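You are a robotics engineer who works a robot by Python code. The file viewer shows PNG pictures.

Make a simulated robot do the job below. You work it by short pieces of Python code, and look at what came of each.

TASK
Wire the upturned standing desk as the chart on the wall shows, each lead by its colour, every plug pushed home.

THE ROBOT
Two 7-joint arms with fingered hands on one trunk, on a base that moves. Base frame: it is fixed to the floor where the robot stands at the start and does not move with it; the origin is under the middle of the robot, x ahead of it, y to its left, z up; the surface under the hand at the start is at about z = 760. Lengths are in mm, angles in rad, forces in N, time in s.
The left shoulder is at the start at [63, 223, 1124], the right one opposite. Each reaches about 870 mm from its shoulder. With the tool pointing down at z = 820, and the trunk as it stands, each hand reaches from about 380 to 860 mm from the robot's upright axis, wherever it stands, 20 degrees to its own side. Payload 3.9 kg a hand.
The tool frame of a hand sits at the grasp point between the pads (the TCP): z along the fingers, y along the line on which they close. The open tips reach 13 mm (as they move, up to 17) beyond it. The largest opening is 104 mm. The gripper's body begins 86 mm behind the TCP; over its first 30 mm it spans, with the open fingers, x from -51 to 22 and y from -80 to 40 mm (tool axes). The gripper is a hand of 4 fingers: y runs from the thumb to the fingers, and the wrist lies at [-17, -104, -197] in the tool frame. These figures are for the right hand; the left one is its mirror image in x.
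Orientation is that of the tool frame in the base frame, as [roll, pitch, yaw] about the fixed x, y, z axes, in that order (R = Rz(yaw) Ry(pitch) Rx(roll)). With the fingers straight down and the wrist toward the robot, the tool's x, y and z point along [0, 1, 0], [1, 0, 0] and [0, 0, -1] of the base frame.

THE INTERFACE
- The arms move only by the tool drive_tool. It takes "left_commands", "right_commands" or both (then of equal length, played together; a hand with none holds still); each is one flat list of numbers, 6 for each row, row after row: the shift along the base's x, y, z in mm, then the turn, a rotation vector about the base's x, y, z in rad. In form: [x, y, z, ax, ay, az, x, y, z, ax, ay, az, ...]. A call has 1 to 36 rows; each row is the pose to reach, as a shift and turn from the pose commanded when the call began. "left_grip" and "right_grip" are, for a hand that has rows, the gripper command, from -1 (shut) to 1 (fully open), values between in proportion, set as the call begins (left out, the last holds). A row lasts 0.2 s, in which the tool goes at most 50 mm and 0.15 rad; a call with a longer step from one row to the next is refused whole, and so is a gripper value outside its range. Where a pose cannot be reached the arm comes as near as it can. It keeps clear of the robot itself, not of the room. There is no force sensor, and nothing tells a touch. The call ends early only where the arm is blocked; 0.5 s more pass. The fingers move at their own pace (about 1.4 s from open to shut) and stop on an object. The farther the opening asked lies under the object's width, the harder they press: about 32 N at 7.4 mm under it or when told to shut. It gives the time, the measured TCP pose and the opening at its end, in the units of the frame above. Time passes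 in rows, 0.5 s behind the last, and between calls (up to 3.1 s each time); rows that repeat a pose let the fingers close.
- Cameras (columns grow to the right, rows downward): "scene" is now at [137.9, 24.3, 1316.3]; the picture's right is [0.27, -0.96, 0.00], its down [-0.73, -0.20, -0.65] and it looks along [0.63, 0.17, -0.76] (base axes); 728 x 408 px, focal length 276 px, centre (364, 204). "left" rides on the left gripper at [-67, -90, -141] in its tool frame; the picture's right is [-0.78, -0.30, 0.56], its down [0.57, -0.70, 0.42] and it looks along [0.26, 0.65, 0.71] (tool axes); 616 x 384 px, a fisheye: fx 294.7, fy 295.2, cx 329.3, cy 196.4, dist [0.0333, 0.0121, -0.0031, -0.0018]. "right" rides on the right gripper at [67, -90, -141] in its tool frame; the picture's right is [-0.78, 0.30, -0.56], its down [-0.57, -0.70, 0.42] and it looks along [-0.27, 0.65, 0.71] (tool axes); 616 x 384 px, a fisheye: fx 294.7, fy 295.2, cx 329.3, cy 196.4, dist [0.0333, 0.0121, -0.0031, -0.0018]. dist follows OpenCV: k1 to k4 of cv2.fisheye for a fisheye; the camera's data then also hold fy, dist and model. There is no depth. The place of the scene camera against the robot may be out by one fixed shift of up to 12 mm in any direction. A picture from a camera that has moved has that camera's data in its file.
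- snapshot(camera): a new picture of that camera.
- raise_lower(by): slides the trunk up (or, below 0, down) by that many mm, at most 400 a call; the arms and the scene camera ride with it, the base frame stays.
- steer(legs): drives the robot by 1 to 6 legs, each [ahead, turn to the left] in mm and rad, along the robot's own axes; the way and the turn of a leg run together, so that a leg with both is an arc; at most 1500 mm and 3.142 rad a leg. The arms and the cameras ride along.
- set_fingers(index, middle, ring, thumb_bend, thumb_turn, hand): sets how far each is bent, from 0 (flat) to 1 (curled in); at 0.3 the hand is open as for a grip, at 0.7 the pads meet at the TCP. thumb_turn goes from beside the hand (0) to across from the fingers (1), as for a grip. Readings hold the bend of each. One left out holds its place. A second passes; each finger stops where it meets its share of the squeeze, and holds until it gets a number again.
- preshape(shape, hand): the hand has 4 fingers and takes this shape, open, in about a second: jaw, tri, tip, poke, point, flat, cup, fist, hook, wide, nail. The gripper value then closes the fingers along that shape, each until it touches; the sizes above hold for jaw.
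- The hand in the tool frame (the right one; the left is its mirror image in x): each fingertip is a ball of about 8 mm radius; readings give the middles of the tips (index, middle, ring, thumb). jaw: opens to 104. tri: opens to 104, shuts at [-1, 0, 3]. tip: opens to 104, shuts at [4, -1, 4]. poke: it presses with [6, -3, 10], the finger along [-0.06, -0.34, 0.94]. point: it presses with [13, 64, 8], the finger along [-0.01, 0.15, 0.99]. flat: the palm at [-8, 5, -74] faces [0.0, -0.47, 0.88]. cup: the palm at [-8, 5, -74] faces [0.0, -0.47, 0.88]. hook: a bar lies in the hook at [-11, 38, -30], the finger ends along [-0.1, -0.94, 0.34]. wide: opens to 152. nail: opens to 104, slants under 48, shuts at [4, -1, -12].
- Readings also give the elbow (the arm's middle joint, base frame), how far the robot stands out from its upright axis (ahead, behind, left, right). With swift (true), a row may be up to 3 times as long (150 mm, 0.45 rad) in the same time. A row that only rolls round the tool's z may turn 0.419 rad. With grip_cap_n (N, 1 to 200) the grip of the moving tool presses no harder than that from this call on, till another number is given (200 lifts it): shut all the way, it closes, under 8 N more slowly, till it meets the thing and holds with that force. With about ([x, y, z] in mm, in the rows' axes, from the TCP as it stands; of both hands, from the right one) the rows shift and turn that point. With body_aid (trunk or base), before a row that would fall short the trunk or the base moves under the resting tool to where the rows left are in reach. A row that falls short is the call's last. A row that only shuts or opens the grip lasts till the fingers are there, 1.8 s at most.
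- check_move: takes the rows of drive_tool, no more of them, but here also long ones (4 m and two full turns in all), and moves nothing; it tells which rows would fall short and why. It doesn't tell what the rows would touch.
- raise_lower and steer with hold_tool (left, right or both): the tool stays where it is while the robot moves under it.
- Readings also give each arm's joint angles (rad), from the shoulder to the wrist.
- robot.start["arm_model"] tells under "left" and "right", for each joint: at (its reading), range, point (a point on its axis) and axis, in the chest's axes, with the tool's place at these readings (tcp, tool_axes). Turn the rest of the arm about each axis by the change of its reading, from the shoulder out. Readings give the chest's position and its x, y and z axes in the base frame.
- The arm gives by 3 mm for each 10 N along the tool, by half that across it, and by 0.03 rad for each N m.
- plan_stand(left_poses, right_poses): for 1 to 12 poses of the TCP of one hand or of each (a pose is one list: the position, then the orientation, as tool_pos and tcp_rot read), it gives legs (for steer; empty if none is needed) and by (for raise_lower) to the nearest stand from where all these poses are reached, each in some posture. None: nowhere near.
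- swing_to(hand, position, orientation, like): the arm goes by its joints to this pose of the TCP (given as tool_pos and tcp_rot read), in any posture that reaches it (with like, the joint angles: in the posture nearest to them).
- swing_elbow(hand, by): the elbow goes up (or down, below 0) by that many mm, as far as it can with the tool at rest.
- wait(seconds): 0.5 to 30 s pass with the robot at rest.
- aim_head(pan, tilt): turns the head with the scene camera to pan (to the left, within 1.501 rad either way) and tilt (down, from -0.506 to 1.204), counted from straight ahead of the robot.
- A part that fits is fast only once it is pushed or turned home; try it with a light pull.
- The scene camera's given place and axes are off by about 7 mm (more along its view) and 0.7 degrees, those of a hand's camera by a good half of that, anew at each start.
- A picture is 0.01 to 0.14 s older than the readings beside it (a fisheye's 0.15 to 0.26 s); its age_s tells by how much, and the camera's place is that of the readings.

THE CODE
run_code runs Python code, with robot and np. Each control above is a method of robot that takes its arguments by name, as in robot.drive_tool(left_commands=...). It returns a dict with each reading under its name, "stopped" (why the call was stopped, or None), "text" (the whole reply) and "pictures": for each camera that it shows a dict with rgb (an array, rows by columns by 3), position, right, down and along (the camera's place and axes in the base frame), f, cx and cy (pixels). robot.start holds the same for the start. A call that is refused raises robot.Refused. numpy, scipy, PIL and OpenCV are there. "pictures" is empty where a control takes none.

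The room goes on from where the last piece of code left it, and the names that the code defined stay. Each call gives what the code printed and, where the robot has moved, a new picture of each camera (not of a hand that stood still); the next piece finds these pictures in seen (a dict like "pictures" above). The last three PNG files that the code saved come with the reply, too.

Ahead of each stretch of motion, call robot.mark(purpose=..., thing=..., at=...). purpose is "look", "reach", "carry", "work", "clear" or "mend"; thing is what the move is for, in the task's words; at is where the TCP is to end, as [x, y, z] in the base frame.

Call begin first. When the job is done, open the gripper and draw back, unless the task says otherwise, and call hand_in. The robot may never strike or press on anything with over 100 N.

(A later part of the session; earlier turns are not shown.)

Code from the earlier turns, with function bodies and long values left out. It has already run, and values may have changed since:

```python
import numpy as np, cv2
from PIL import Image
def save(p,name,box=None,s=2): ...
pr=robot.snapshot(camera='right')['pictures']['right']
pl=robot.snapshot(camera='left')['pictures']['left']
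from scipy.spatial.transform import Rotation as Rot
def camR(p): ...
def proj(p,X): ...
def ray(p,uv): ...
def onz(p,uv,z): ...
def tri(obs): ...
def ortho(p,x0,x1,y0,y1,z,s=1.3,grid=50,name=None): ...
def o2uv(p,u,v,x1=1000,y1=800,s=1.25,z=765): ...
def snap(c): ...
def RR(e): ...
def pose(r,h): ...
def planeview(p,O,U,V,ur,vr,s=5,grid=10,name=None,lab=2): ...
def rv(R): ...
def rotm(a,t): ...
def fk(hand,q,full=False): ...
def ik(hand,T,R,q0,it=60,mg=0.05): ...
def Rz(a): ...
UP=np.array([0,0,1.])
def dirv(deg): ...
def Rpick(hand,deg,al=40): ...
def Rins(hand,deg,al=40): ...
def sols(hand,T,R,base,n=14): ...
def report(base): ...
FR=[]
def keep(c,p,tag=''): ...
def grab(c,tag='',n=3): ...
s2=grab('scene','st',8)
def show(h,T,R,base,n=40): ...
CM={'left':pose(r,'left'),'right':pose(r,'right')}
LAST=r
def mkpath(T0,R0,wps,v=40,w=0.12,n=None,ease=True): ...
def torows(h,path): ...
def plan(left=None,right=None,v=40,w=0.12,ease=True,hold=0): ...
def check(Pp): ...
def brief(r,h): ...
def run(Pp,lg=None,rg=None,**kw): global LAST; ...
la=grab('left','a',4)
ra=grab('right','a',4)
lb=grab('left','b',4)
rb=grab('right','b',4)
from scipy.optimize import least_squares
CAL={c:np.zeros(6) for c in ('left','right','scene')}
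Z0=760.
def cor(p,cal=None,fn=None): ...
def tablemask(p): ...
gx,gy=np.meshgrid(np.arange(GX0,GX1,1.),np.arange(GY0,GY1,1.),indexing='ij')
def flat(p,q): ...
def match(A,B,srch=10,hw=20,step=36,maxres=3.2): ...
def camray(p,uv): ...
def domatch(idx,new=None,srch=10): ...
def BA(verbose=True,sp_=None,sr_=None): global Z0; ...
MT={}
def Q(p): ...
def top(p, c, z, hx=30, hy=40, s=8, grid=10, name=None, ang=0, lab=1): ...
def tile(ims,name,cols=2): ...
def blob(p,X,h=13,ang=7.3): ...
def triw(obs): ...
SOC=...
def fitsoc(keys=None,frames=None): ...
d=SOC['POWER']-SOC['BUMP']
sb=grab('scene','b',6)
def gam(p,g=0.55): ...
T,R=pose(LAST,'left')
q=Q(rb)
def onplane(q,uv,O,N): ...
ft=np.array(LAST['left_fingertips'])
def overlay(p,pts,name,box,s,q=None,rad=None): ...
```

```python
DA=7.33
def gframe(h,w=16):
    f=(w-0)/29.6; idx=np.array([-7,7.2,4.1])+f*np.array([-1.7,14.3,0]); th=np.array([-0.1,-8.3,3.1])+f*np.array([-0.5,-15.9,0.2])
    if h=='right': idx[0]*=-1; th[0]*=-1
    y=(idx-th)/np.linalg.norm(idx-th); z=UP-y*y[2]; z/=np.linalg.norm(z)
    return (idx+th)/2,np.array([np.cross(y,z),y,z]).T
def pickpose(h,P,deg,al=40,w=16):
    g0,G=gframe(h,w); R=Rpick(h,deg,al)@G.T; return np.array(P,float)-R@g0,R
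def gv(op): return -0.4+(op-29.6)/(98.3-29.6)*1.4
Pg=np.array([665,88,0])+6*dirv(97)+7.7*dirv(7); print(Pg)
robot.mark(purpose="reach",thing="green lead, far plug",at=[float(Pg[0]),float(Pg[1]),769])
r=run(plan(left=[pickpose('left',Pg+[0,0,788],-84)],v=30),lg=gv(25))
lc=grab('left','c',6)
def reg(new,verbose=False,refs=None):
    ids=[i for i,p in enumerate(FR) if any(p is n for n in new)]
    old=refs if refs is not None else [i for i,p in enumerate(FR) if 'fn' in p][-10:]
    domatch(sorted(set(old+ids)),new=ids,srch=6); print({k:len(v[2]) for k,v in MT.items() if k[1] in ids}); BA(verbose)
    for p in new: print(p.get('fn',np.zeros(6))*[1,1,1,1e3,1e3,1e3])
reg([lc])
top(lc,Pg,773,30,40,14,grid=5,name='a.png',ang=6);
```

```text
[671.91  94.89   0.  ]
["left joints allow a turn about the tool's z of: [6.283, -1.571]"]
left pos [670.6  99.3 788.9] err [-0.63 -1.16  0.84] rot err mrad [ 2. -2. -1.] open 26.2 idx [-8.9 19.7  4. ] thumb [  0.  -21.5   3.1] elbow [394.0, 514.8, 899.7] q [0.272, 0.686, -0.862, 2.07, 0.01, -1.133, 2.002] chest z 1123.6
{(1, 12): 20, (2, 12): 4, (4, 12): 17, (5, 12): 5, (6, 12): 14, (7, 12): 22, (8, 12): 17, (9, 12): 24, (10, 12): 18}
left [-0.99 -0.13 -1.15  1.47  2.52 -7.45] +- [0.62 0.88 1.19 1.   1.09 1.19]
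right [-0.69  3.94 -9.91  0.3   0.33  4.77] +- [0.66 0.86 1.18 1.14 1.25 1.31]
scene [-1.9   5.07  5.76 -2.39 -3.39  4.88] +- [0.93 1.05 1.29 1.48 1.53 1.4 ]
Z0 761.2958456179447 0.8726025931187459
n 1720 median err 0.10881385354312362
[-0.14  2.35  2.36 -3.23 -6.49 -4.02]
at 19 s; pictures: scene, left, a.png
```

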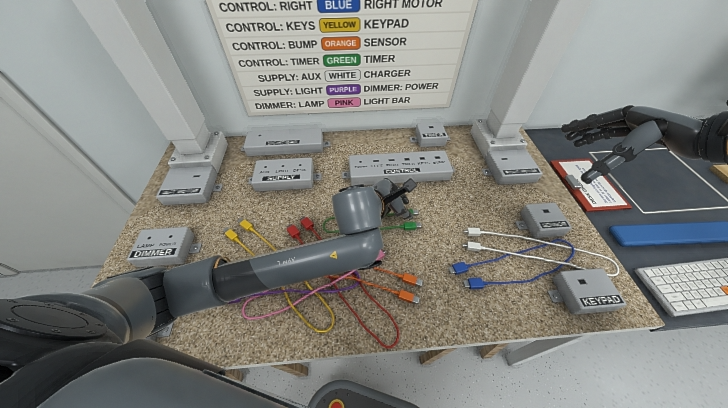

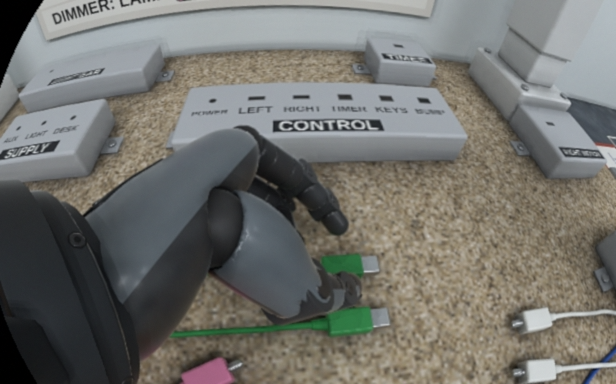

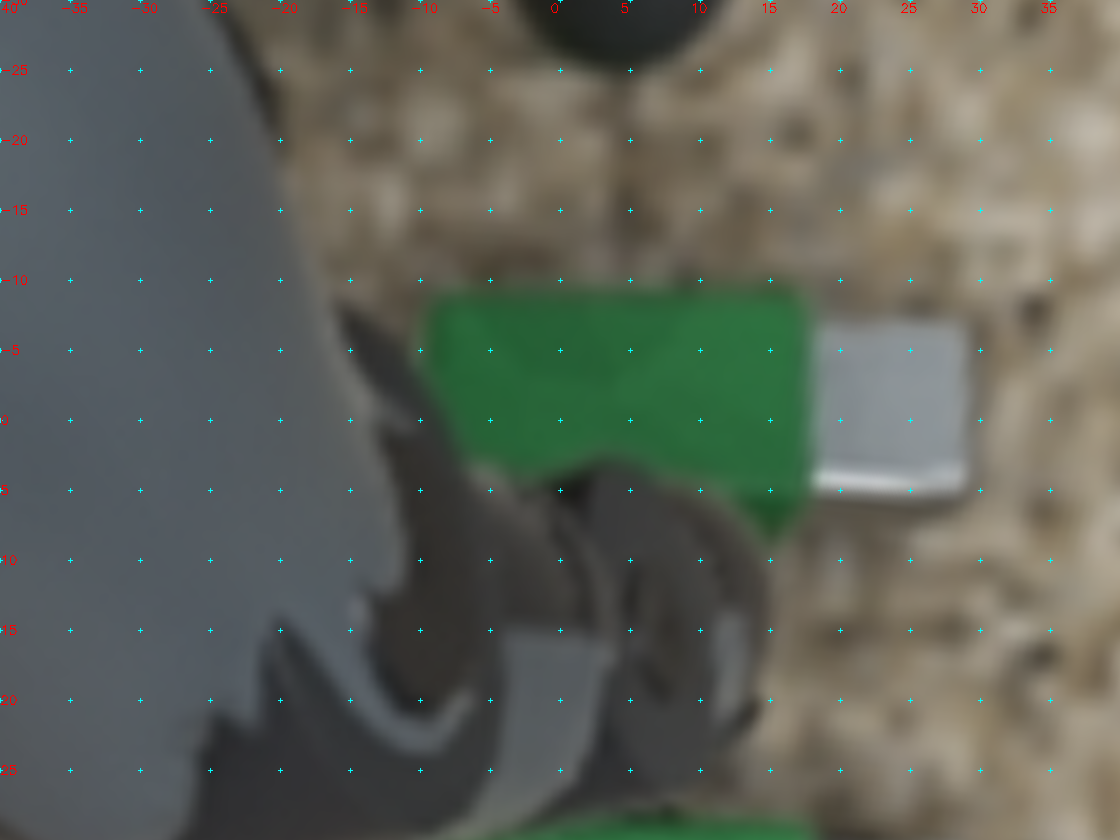

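```python
ld=grab('left','d',6)
print(lc['position'],ld['position'],lc['age_s'],ld['age_s'],rv(camR(lc).T@camR(ld))*1e3)
print(np.abs(lc['rgb'].astype(int)-ld['rgb']).mean())
g1=cv2.cvtColor(lc['rgb'],cv2.COLOR_RGB2GRAY).astype(np.float32)[170:300,400:560];g2=cv2.cvtColor(ld['rgb'],cv2.COLOR_RGB2GRAY).astype(np.float32)[170:300,400:560]
print(cv2.phaseCorrelate(g1,g2))
print(seen['left']['position'])
T,R=pose(LAST,'left'); print(T+R@[-67,-90,-141])
sn_=robot.snapshot(camera='left'); print(sn_['text'],sn_['taken'])
```

```text
[593.1 113.4 951.4] [593.1 113.4 951.4] 0.236 0.236 [0. 0. 0.]
4.730938007305195
((-0.018086177253280766, 0.5047106968362272), 0.9970876001428675)
[593.1 113.4 951.4]
[592.36 114.54 950.5 ]
taken
at 19 s; pictures: none, as the robot has not moved
```

```python
def mount(p,r,h):
    T,R=pose(r,h); print(h,(p['position']-T)@R,(camR(p)@R).ravel().round(4).tolist())
mount(pl,robot.start,'left');mount(ld,LAST,'left');mount(pr,robot.start,'right');rd=grab('right','d',6);mount(rd,LAST,'right')
print([snap('left')['rgb'].mean().round(1) for _ in range(6)],lc['rgb'].mean(),ld['rgb'].mean())
print(cv2.phaseCorrelate(g1[:128,:160],g2[:128,:160]))
print(rd['position'],rb['position'])
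for h in ['left','right']:
    T,R=pose(LAST,h); B=np.array(LAST['chest axes']).T; t,r_=fk(h,LAST[h+'_joint angles']); print(h,B@t+LAST['chest position']-T,rv(B@r_@R.T)*1e3)
FR.pop()
FR.pop()
SIGP,SIGR=1.0,0.003
BA()
```

```text
left [ -67.08  -89.9  -141.75] [-0.7748, -0.2952, 0.559, 0.5736, -0.7001, 0.4253, 0.2658, 0.6501, 0.7118]
left [ -68.6   -89.74 -140.89] [-0.7752, -0.2972, 0.5575, 0.5736, -0.7009, 0.424, 0.2647, 0.6484, 0.7138]
right [  66.78  -89.3  -140.52] [-0.776, 0.2973, -0.5563, -0.5729, -0.7012, 0.4245, -0.2638, 0.648, 0.7144]
right [  69.12  -90.66 -139.13] [-0.7766, 0.2944, -0.557, -0.5715, -0.7014, 0.426, -0.2653, 0.6492, 0.7129]
[np.float64(105.8), np.float64(101.7), np.float64(109.3), np.float64(104.1), np.float64(127.4), np.float64(97.9)] 113.96820182855339 109.23850953733766
((-0.00038486146006277977, -0.02424300574439542), 0.9889656718820333)
[ 554.8 -191.7 1141.6] [ 554.6 -192.  1141.3]
left [-0.51  1.47  1.15] [1.68 1.17 1.18]
right [-1.28  1.06  0.97] [ 0.13 -1.32 -0.32]
left [-0.87 -0.69 -0.19  1.3   2.43 -7.52] +- [1.03 1.36 1.72 1.43 1.6  1.76]
right [-0.67  3.47 -9.01  0.3  -0.27  4.49] +- [1.1  1.31 1.67 1.6  1.77 1.89]
scene [-1.47  4.97  6.83 -2.81 -3.56  4.62] +- [1.44 1.53 1.91 2.01 2.18 2.11]
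Z0 760.9462010656466 1.4607472446608682
0 scene start [-0.18 -0.04 -0.05  0.26 -0.38  0.14]
1 right start [-1.07 -0.03 -0.22 -0.45 -0.19 -1.69]
2 left start [-0.85 -0.66 -1.32 -1.74  1.03  2.25]
3 scene start [ 0.76 -0.74 -0.46 -0.85 -0.65 -0.3 ]
4 scene st [-0.01  1.05  0.39  0.57  0.34  0.14]
5 left st [ 1.2   0.66  0.48 -0.46 -0.97  0.41]
6 right st [ 0.18  0.08 -0.81 -0.01  0.69  0.48]
7 left a [ 0.43  0.22 -1.53  4.78  2.22  0.46]
8 right a [ 0.62 -0.81 -0.45  0.86 -0.25  0.85]
9 left b [-0.54 -1.92 -0.42  2.76  0.46  2.67]
10 right b [-0.45 -0.29  1.61 -1.22 -0.86  0.59]
12 left c [-0.09  2.48  2.79 -2.96 -5.54 -4.82]
n 1720 median err 0.10011339494892621
at 19 s; pictures: none, as the robot has not moved
```

```python
fitsoc(frames=FR[:11])
for p in (la,lb,lc):
    print(p['tag'])
    for k in SOC:
        uv=blob(p,SOC[k])
        if uv is not None: print('  ',k,uv-proj(Q(p),SOC[k]),uv-proj(cor(p),SOC[k]))
for k in MT:
    if k[1]==12:
        a,b,w=MT[k]; qa,qb=Q(FR[k[0]]),Q(FR[k[1]])
        f=lambda q,a:q['position']+(a@camR(q))*((Z0-q['position'][2])/(a@camR(q))[:,2:])
        e=(f(qa,a)-f(qb,b))[:,:2]; print(k,np.abs(e).mean(0),np.abs(e).max(0))
```

```text
AUX 8 [787.34 459.43 797.15] [0.27 0.22 0.29] 0.08
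LIGHT 8 [793.03 414.68 797.11] [0.25 0.19 0.3 ] 0.08
DESK 8 [798.75 370.09 797.13] [0.25 0.19 0.3 ] 0.07
POWER 10 [818.93 211.41 797.12] [0.21 0.14 0.25] 0.05
LEFT 10 [824.36 169.8  797.01] [0.22 0.14 0.25] 0.11
RIGHT 9 [829.49 128.25 797.2 ] [0.23 0.15 0.27] 0.12
CTIMER 9 [834.85  86.49 797.18] [0.26 0.13 0.28] 0.07
KEYS 9 [840.11  44.87 797.2 ] [0.25 0.14 0.28] 0.08
BUMP 9 [845.49   3.25 797.16] [0.25 0.15 0.27] 0.09
LBAR 9 [916.89 510.94 797.05] [0.34 0.3  0.32] 0.17
TIMER 9 [981.25   5.55 797.21] [0.4  0.17 0.33] 0.09
LMOT 6 [745.95 625.09 797.23] [0.37 0.36 0.46] 0.13
RMOT 6 [ 848.5  -177.93  797.14] [0.33 0.29 0.31] 0.27
DPOW 5 [566.9  605.44 797.36] [0.28 0.26 0.56] 0.05
DLAMP 3 [561.55 649.69 796.75] [2.86 4.27 4.06] 0.08
SENS 6 [ 672.82 -225.8   797.24] [0.2  0.34 0.37] 0.16
KEYPAD 3 [ 502.38 -232.98  796.76] [1.08 1.05 1.66] 0.06
CHG 3 [397.26 591.02 797.  ] [1.14 2.75 2.94] 0.03
a
   POWER [-0.01 -0.  ] [ 0.84 -1.94]
   LEFT [-0.    0.01] [ 0.89 -2.01]
   RIGHT [-0.04  0.05] [ 0.89 -2.05]
   CTIMER [0.02 0.01] [ 0.98 -2.14]
   KEYS [-0.01  0.01] [ 0.96 -2.17]
   BUMP [-0.01  0.05] [ 0.97 -2.16]
   TIMER [-0.04  0.03] [ 0.63 -2.04]
   RMOT [-0.01  0.03] [ 1.   -2.24]
b
   CTIMER [0.01 0.06] [-0.62 -0.66]
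   KEYS [0.03 0.05] [-0.49 -0.67]
   BUMP [0.01 0.  ] [-0.37 -0.72]
   LBAR [0.17 0.01] [ 0.56 -0.41]
   TIMER [0.07 0.06] [-0.06 -0.59]
   RMOT [-0.03  0.01] [ 0.17 -0.66]
   SENS [ 0.03 -0.02] [ 0.53 -0.38]
c
   AUX [0.17 0.27] [0.71 3.48]
   LIGHT [0.18 0.15] [0.92 3.5 ]
   DESK [0.09 0.34] [1.04 3.84]
   POWER [0.   0.27] [1.21 4.3 ]
   LEFT [-0.1   0.16] [0.93 4.27]
   RIGHT [0.14 0.21] [0.88 4.33]
   CTIMER [-0.04  0.17] [0.31 4.24]
   KEYS [-0.09  0.19] [-0.17  4.13]
   BUMP [0.   0.19] [-0.51  3.96]
   TIMER [-0.11  0.22] [-0.82  3.68]
   RMOT [-0.07  0.09] [-1.94  2.86]
(1, 12) [0.09 0.1 ] [0.3  0.47]
(2, 12) [0.15 0.13] [0.22 0.31]
(4, 12) [0.08 0.06] [0.23 0.15]
(5, 12) [0.17 0.17] [0.36 0.39]
(6, 12) [0.09 0.05] [0.18 0.13]
(7, 12) [0.08 0.06] [0.23 0.15]
(8, 12) [0.08 0.08] [0.17 0.16]
(9, 12) [0.07 0.07] [0.2  0.16]
(10, 12) [0.06 0.07] [0.15 0.19]
at 19 s; pictures: none, as the robot has not moved
```

```python
LAST=robot.wait(seconds=0.5); brief(LAST,'left')
le=grab('left','e',6); re=grab('right','e',6)
g2=cv2.cvtColor(le['rgb'],cv2.COLOR_RGB2GRAY).astype(np.float32)[170:300,400:560]
print(cv2.phaseCorrelate(g1[:128,:160],g2[:128,:160]))
mount(le,LAST,'left')
for p in (la,lb,lc,ra,rb): p['loose']=5
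import inspect
def BA(verbose=True,nf=10):
    global Z0
    idx=sorted({i for k in MT for i in k}); pos={i:n for n,i in enumerate(idx)}; cams=['left','right','scene']
    sc=np.array([1,1,1,1e-3,1e-3,1e-3]); R0={i:camR(FR[i]) for i in idx}; lo=np.array([FR[i].get('loose',1) for i in idx])[:,None]
    def res(x,split=False):
        cal={c:x[6*k:6*k+6]*sc for k,c in enumerate(cams)}; z=x[18]; fn=x[19:].reshape(-1,6)*sc
        Pq={}; Rc={c:Rot.from_rotvec(cal[c][3:]).as_matrix() for c in cams}; Rf=Rot.from_rotvec(fn[:,3:]).as_matrix()
        for i in idx:
            c=FR[i]['cam']; Pq[i]=(FR[i]['position']+cal[c][:3]@R0[i]+fn[pos[i],:3],Rc[c]@R0[i]@Rf[pos[i]].T)
        out=[]
        for (i,j),(a,b,w) in MT.items():
            da=a@Pq[i][1]; db=b@Pq[j][1]
            Xa=Pq[i][0]+da*((z-Pq[i][0][2])/da[:,2:]); Xb=Pq[j][0]+db*((z-Pq[j][0][2])/db[:,2:])
            e=(Xa-Xb)[:,:2]/(w[:,None]*0.15); n=np.linalg.norm(e,axis=1,keepdims=True)
            out.append((e/np.sqrt(np.sqrt(1+n**2/4))).ravel() if not split else (Xa-Xb)[:,:2])
        if split: return out
        out.append((fn/np.r_[[SIGP]*3,[SIGR]*3]/lo).ravel())
        for c in cams: out.append(cal[c]/(np.r_[[4]*3,[0.006]*3]*(2 if c=='scene' else 1)))
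        return np.concatenate(out)
    x0=np.r_[np.concatenate([CAL[c]/sc for c in cams]),Z0,np.concatenate([FR[i].get('fn',np.zeros(6))/sc for i in idx])]
    s=least_squares(res,x0,method='trf',max_nfev=nf,x_scale=1.0)
    x=s.x; cov=np.linalg.inv(s.jac.T@s.jac); sd=np.sqrt(np.diag(cov))
    for k,c in enumerate(cams): CAL[c]=x[6*k:6*k+6]*sc; print(c,x[6*k:6*k+6],'+-',sd[6*k:6*k+6])
    Z0=x[18]; print('Z0',Z0,sd[18])
    for i in idx:
        FR[i]['fn']=x[19+6*pos[i]:25+6*pos[i]]*sc
        if verbose: print(i,FR[i]['cam'],FR[i]['tag'],FR[i]['fn']/sc)
    e=np.concatenate(res(x,True)); print('n',len(e),'median err',np.median(np.linalg.norm(e,axis=1)))
SIGP,SIGR=0.5,0.0015
reg([le,re],True)
```

```text
left pos [670.6  99.1 788.6] err [-0.63 -1.36  0.54] rot err mrad [ 2. -2. -2.] open 26.2 idx [-8.9 19.7  4. ] thumb [  0.  -21.5   3.1] elbow [394.0, 514.8, 899.7] q [0.272, 0.686, -0.862, 2.07, 0.01, -1.131, 2.002] chest z 1123.6
((1.7606351654192594, -3.7102925245982874), 0.5859194930642844)
left [ -68.58  -89.75 -140.91] [-0.7752, -0.2971, 0.5575, 0.5736, -0.7008, 0.4242, 0.2647, 0.6486, 0.7137]
{(2, 13): 7, (2, 14): 8, (3, 14): 5, (4, 13): 19, (4, 14): 21, (5, 13): 12, (5, 14): 11, (6, 13): 33, (6, 14): 35, (7, 13): 36, (7, 14): 37, (8, 13): 34, (8, 14): 39, (9, 13): 40, (9, 14): 31, (10, 13): 29, (10, 14): 45, (12, 13): 47, (12, 14): 30, (13, 14): 29}
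left [-1.63  0.94 -1.66  1.45  3.25 -6.  ] +- [0.62 0.88 1.14 0.92 0.96 1.11]
right [ -2.     4.3  -11.54   0.66  -1.29   4.42] +- [0.63 0.77 1.13 0.95 1.03 1.12]
scene [-3.32  5.61  5.12 -3.28 -3.91  4.43] +- [0.85 0.88 1.28 1.06 1.17 1.14]
Z0 762.1778465496462 0.8237732537589648
0 scene start [-0.2  -0.01  0.03  0.32 -0.15  0.07]
1 right start [-0.58  0.1   0.17  0.1  -0.1  -1.47]
2 left start [-0.76 -0.6  -1.01 -1.34  1.76  0.36]
3 scene start [ 0.88 -0.27 -0.48 -0.52 -0.9  -0.17]
4 scene st [-0.36  0.68  0.46  0.56  0.64  0.03]
5 left st [ 0.87  0.21  0.7  -0.05 -0.48 -1.46]
6 right st [ 0.2  -0.38 -0.45  0.36  0.41  0.7 ]
7 left a [ 0.28 -0.02 -0.64  5.1   2.13 -1.62]
8 right a [ 0.88 -0.89 -0.37  1.4  -0.41  1.18]
9 left b [-0.62 -1.93  0.84  3.28 -0.29  0.71]
10 right b [-0.12  0.1   1.67 -0.84 -1.04  0.82]
12 left c [-0.09  2.92  3.89 -2.45 -6.78 -7.15]
13 left e [-0.13  0.31 -0.04  1.68  0.36  1.7 ]
14 right e [ 0.08 -0.04  0.39 -0.75 -0.65  0.41]
n 2268 median err 0.09127175442565276
[-0.13  0.31 -0.04  1.68  0.36  1.7 ]
[ 0.08 -0.04  0.39 -0.75 -0.65  0.41]
at 19 s; pictures: scene
```

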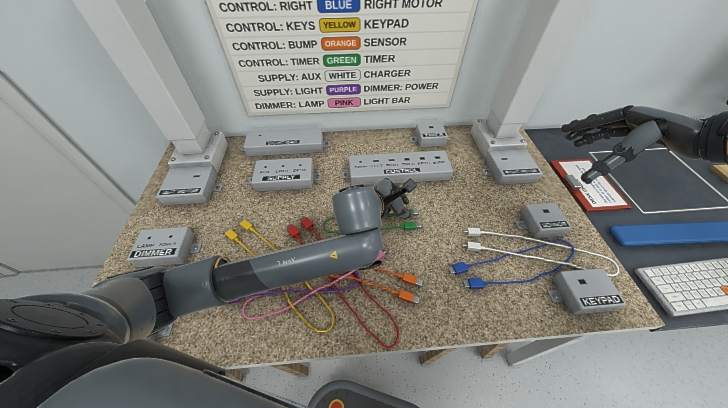

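```python
fitsoc(['POWER','BUMP','AUX','DESK','TIMER','CTIMER'])
print(np.linalg.norm(SOC['POWER']-SOC['BUMP'])/5,np.linalg.norm(SOC['AUX']-SOC['DESK'])/2)
MNT={'left':(np.array([-67.3,-89.7,-141.0]),np.array([[-0.7752,-0.2965,0.5578],[0.5733,-0.7008,0.4246],[0.2650,0.6488,0.7133]])),
     'right':(np.array([67.3,-89.7,-141.0]),np.array([[-0.7752,0.2965,-0.5578],[-0.5733,-0.7008,0.4246],[-0.2650,0.6488,0.7133]]))}
def vtool(p,q=None):
    # tool pose as the picture shows it (map frame)
    q=q or Q(p); c=CAL[p['cam']]; Rn=camR(q); R0=Rot.from_rotvec(c[3:]).as_matrix().T@Rn; pos=q['position']-c[:3]@R0
    t,M=MNT[p['cam']]; U,S,V=np.linalg.svd(R0.T@M); R=U@V; return pos-R@t,R
T,R=vtool(le); print(T,T-CM['left'][0],rv(R@CM['left'][1].T)*1e3)
ft=np.array(LAST['left_fingertips']); pts=[T+R@f for f in ft]; print(pts[0],pts[3])
se=grab('scene','e',6)
tile([overlay(gam(le),pts,None,(300,190,400,320),7,rad=7.8),overlay(gam(re),pts,None,(110,255,200,340),10,rad=7.8)],'a.png')
top(le,SOC['CTIMER']*0+[672,95,0],773.5,30,40,14,grid=5,name='b.png',ang=6);
```

```text
POWER 13 [816.87 212.52 798.35] [0.18 0.11 0.17] 0.08
BUMP 12 [843.36   4.32 798.42] [0.21 0.12 0.19] 0.08
AUX 11 [785.44 460.43 798.3 ] [0.18 0.21 0.18] 0.1
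DESK 11 [796.73 371.14 798.32] [0.18 0.18 0.18] 0.12
TIMER 12 [979.21   6.6  798.44] [0.32 0.13 0.23] 0.12
CTIMER 12 [832.74  87.58 798.45] [0.22 0.09 0.2 ] 0.09
41.97464290737379 45.00182875300683
[670.76  98.74 789.24] [-0.47 -1.72  1.18] [ 3.18 -1.37 -1.22]
[692.52  95.62 789.29] [650.68  90.46 789.57]
at 19 s; pictures: a.png, b.png
```

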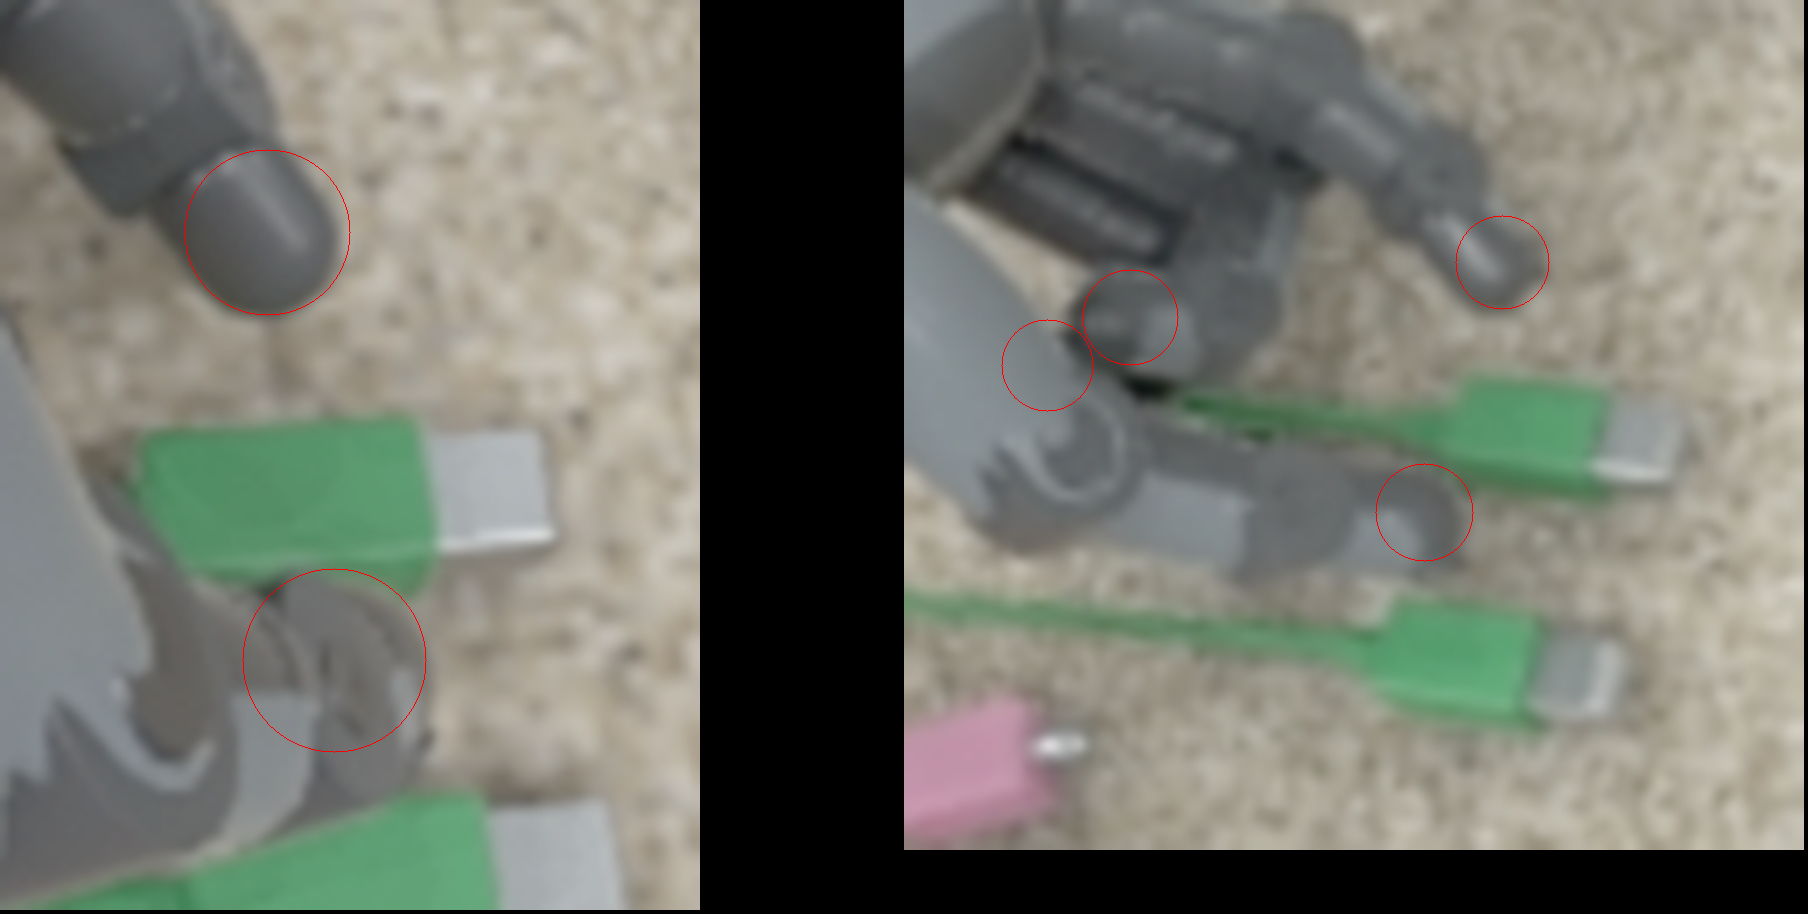

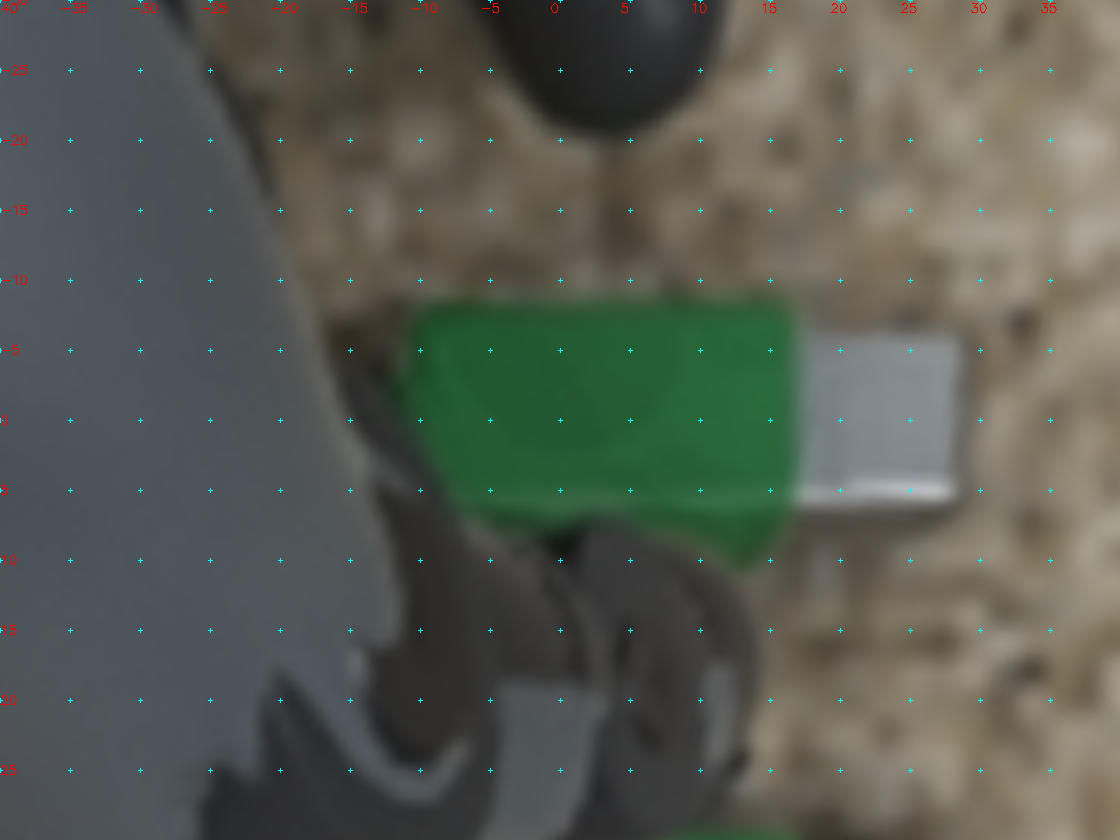

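```python
def rel(h,d=(0,0,0),a=None):
    T,R=CM[h]; return T+np.array(d,float),(R if a is None else Rot.from_rotvec(a).as_matrix()@R)
def locate(p,refs=None,srch=6,quiet=False):
    # pose of one picture from desk texture and sockets, the map held fixed
    refs=refs or REFS; A=[];Bv=[];W=[]
    for it in range(2):
        q=Q(p); F=flat(p,q); m=match(F,MAP,srch if it==0 else 3,16,20,3.2)
        obs=[(k,blob(p,SOC[k])) for k in SOC if k not in DONE]; obs=[(k,uv) for k,uv in obs if uv is not None and np.linalg.norm(uv-proj(q,SOC[k]))<(6 if it==0 else 1.2)]
        if len(m): 
            uv=proj(q,np.c_[m[:,:2],np.full(len(m),Z0)]); X=np.c_[m[:,2:4],np.full(len(m),Z0)]
        else: uv=np.zeros((0,2)); X=np.zeros((0,3))
        w=np.r_[np.full(len(X),1/0.2),np.full(len(obs),1/0.15)]
        if obs: uv=np.r_[uv,[u for _,u in obs]]; X=np.r_[X,[SOC[k] for k,_ in obs]]
        sc=np.array([1,1,1,1e-3,1e-3,1e-3])
        def f(x):
            e=(proj(cor(p,None,x*sc),X)-uv)*w[:,None]; n=np.linalg.norm(e,axis=1,keepdims=True)
            return np.r_[(e/np.sqrt(np.sqrt(1+n**2/3))).ravel(),x/[1,1,1,2.5,2.5,2.5]/p.get('loose',1)]
        s=least_squares(f,p.get('fn',np.zeros(6))/sc); p['fn']=s.x*sc
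    e=np.linalg.norm(proj(Q(p),X)-uv,axis=1) if len(X) else np.zeros(1); sd=np.sqrt(np.diag(np.linalg.inv(s.jac.T@s.jac)))
    if not quiet: print('locate',p['cam'],len(m),'+',len(obs),'med px',np.median(e).round(2),'fn',s.x,'sd',sd)
    return p
def makemap(frames):
    num=0;den=0;best=np.full(gx.shape,99.)
    for p in frames:
        o,m,res=flat(p,Q(p)); m=cv2.erode(m.astype(np.uint8),np.ones((3,3),np.uint8)); w=cv2.GaussianBlur(m.astype(np.float32),(0,0),2)*m/res**4
        num=num+o*w; den=den+w; best=np.where(m>0,np.minimum(best,res),best)
    return (num/(den+1e-9)).astype(np.float32),best<3.2,best
DONE=set(); REFS=[p for p in FR if 'fn' in p]; MAP=makemap(REFS); fitsoc()
r=run(plan(left=[rel('left',[1.6,0.8,-19.0])],v=8,hold=1))
r=run(plan(left=[rel('left')],hold=2),lg=-1)
lf=locate(grab('left','f',6)); rf=locate(grab('right','f',6))
T,R=vtool(lf); ft=np.array(LAST['left_fingertips']); pts=[T+R@f for f in ft]; print(pts[0],pts[3])
tile([overlay(gam(lf),pts,None,(300,190,400,320),7,rad=7.5),overlay(gam(rf),pts,None,(110,255,200,340),10,rad=7.5)],'a.png')
```

```text
AUX 11 [785.44 460.43 798.3 ] [0.18 0.21 0.18] 0.1
LIGHT 11 [791.09 415.66 798.35] [0.17 0.19 0.19] 0.1
DESK 11 [796.73 371.14 798.32] [0.18 0.18 0.18] 0.12
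POWER 13 [816.87 212.52 798.35] [0.18 0.11 0.17] 0.08
LEFT 13 [822.29 170.91 798.29] [0.19 0.1  0.18] 0.13
RIGHT 12 [827.48 129.29 798.4 ] [0.2  0.1  0.19] 0.13
CTIMER 12 [832.74  87.58 798.45] [0.22 0.09 0.2 ] 0.09
KEYS 12 [838.03  45.98 798.42] [0.21 0.1  0.19] 0.09
BUMP 12 [843.35   4.32 798.42] [0.21 0.12 0.19] 0.08
LBAR 9 [914.91 511.85 798.33] [0.33 0.31 0.32] 0.18
TIMER 12 [979.21   6.6  798.44] [0.32 0.13 0.23] 0.12
LMOT 7 [744.14 626.07 798.35] [0.31 0.35 0.39] 0.15
RMOT 9 [ 846.3  -176.82  798.38] [0.23 0.2  0.2 ] 0.25
DPOW 5 [565.06 606.43 798.65] [0.28 0.26 0.56] 0.06
DLAMP 4 [559.4  650.35 798.4 ] [0.3  0.45 0.92] 0.09
SENS 6 [ 670.67 -224.63  798.42] [0.2  0.33 0.37] 0.12
KEYPAD 3 [ 500.17 -231.58  798.02] [1.07 1.04 1.66] 0.05
CHG 3 [395.48 592.08 798.27] [1.14 2.74 2.93] 0.03
["left joints allow a turn about the tool's z of: [6.283, -1.571]"]
left pos [671.9 100.9 770.3] err [-0.93 -0.36  1.24] rot err mrad [ 1. -0. -3.] open 26.1 idx [-8.9 19.7  4. ] thumb [ -1.5 -21.7   2.3] elbow [387.1, 514.5, 891.0] q [0.253, 0.672, -0.871, 2.021, -0.019, -1.08, 2.007] chest z 1123.6
["left joints allow a turn about the tool's z of: [6.283, -1.571]"]
left pos [671.7 100.  773.6] err [-1.13 -1.26  4.54] rot err mrad [-6. -2. -5.] open 8.5 idx [-8.1 10.   4.2] thumb [  4.4 -11.7   1.6] elbow [387.5, 515.6, 895.6] q [0.257, 0.67, -0.871, 2.025, -0.017, -1.08, 2.007] chest z 1122.7
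locate left 155 + 10 med px 0.03 fn [ 0.27 -0.1   0.03  3.8  -0.08 -0.51] sd [0.05 0.06 0.06 0.14 0.27 0.13]
locate right 181 + 13 med px 0.03 fn [ 0.91  0.97  1.13 -0.77  1.06 -0.09] sd [0.16 0.13 0.13 0.27 0.36 0.16]
[684.52  91.87 774.04] [659.91  96.1  770.86]
at 22 s; pictures: scene, left, a.png
```

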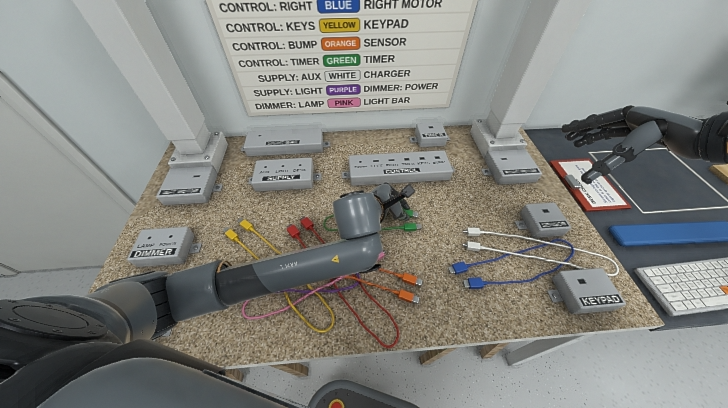

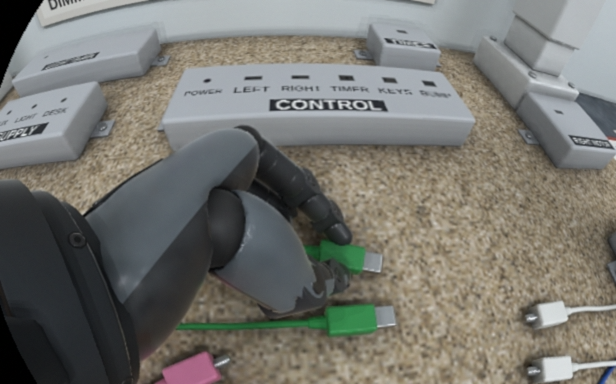

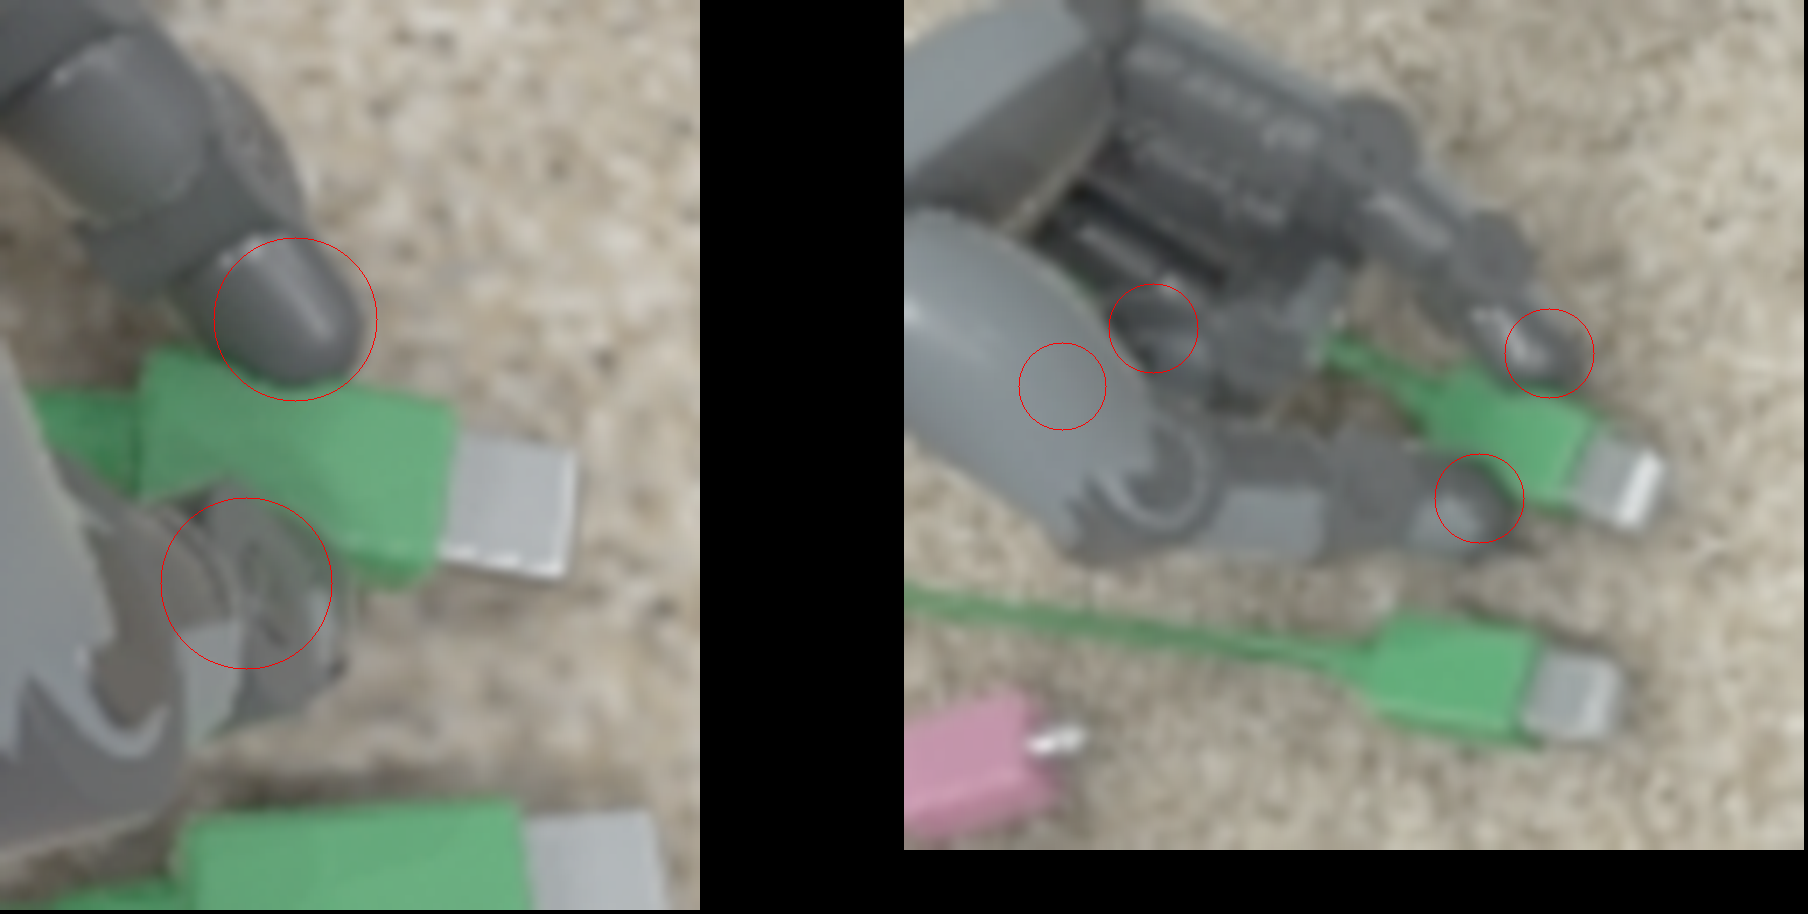

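```python
print(LAST['text'])
print([ (p['tag']) for p in FR][-6:])
help(robot.set_fingers)
```

```text
time: 22.3
left_tool_pos: [671.7, 100.0, 773.6]
left_tcp_rot: [-2.975, 0.688, 1.973]
left_opening: 8.5
left_shape: tip
left_bend: [0.69, 0.98, 1.0, 0.65, 1.0]
left_fingertips: [[-8.1, 10.0, 4.2], [11.8, -2.3, -53.2], [30.3, -7.6, -61.6], [4.4, -11.7, 1.6]]
left_joint angles: [0.257, 0.67, -0.871, 2.025, -0.017, -1.08, 2.007]
left_elbow: [387.5, 515.6, 895.6]
right_tool_pos: [648.0, -172.2, 990.0]
right_tcp_rot: [3.14, -0.694, 1.394]
right_opening: 104.0
right_shape: jaw
right_bend: [0.3, 0.3, 0.3, 0.3, 0.98]
right_fingertips: [[12.6, 59.3, 2.7], [-11.2, 59.9, 4.5], [-35.3, 60.1, 0.2], [0.0, -60.5, 1.2]]
right_joint angles: [0.656, 1.454, -0.668, 1.651, -1.075, 0.744, -2.899]
right_elbow: [181.6, -337.1, 1114.0]
left joints allow a turn about the tool's z of: [6.283, -1.571]
trunk travel left (down, up): [-575.0, 365.0]
robot x, y, heading: [136.5, 185.2, -0.26]
stands out: [671.0, 241.0, 456.0, 557.0]
chest position: [132.9, 186.3, 1122.7]
chest axes: [[0.9665, -0.2567, 0.0006], [0.2567, 0.9665, 0.0006], [-0.0007, -0.0004, 1.0]]
head pan, tilt: [0.298, 0.901]
['c', 'e', 'e', 'e', 'f', 'f']
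Help on function call in module __main__:

call(**given)
at 22 s; pictures: none, as the robot has not moved
```

```python
robot.mark(purpose="mend",thing="green lead, far plug: line up the thumb",at=[672,101,770])
r=robot.set_fingers(index=0.61,middle=1.0,ring=1.0,thumb_bend=0.58,thumb_turn=0.91,hand='left'); LAST=r
brief(r,'left'); print(r['left_bend'],r['left_fingertips'],r['left_shape'])
lg_=locate(grab('left','g',6)); rg_=locate(grab('right','g',6))
T,R=vtool(lg_); ft=np.array(LAST['left_fingertips']); pts=[T+R@f for f in ft]; print(pts[0],pts[3])
tile([overlay(gam(lg_),pts,None,(300,190,400,320),7,rad=7.5),overlay(gam(rg_),pts,None,(110,255,200,340),10,rad=7.5)],'a.png')
top(lg_,[672,95,0],773.5,30,40,14,grid=5,name='b.png',ang=6);
```

```text
left pos [672.2  97.8 770.7] err [-0.63 -3.46  1.64] rot err mrad [ 2. -4. -2.] open 28.6 idx [-8.4 16.3  4.8] thumb [-11.9 -26.7   2.4] elbow [389.2, 511.4, 894.1] q [0.257, 0.668, -0.873, 2.016, -0.023, -1.08, 2.007] chest z 1121.5
[0.63, 1.0, 1.0, 0.56, 0.92] [[-8.4, 16.3, 4.8], [11.1, -7.0, -56.1], [30.5, -9.4, -61.5], [-11.9, -26.7, 2.4]] fingers
locate left 149 + 10 med px 0.03 fn [ 0.39 -0.44 -1.1   2.16  0.21 -0.43] sd [0.05 0.06 0.06 0.14 0.27 0.13]
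locate right 179 + 13 med px 0.04 fn [ 0.75  1.12  1.29 -0.66  0.78  0.25] sd [0.16 0.12 0.13 0.26 0.36 0.16]
[691.47  94.58 769.46] [651.56  80.97 778.86]
at 24 s; pictures: scene, left, a.png, b.png
```

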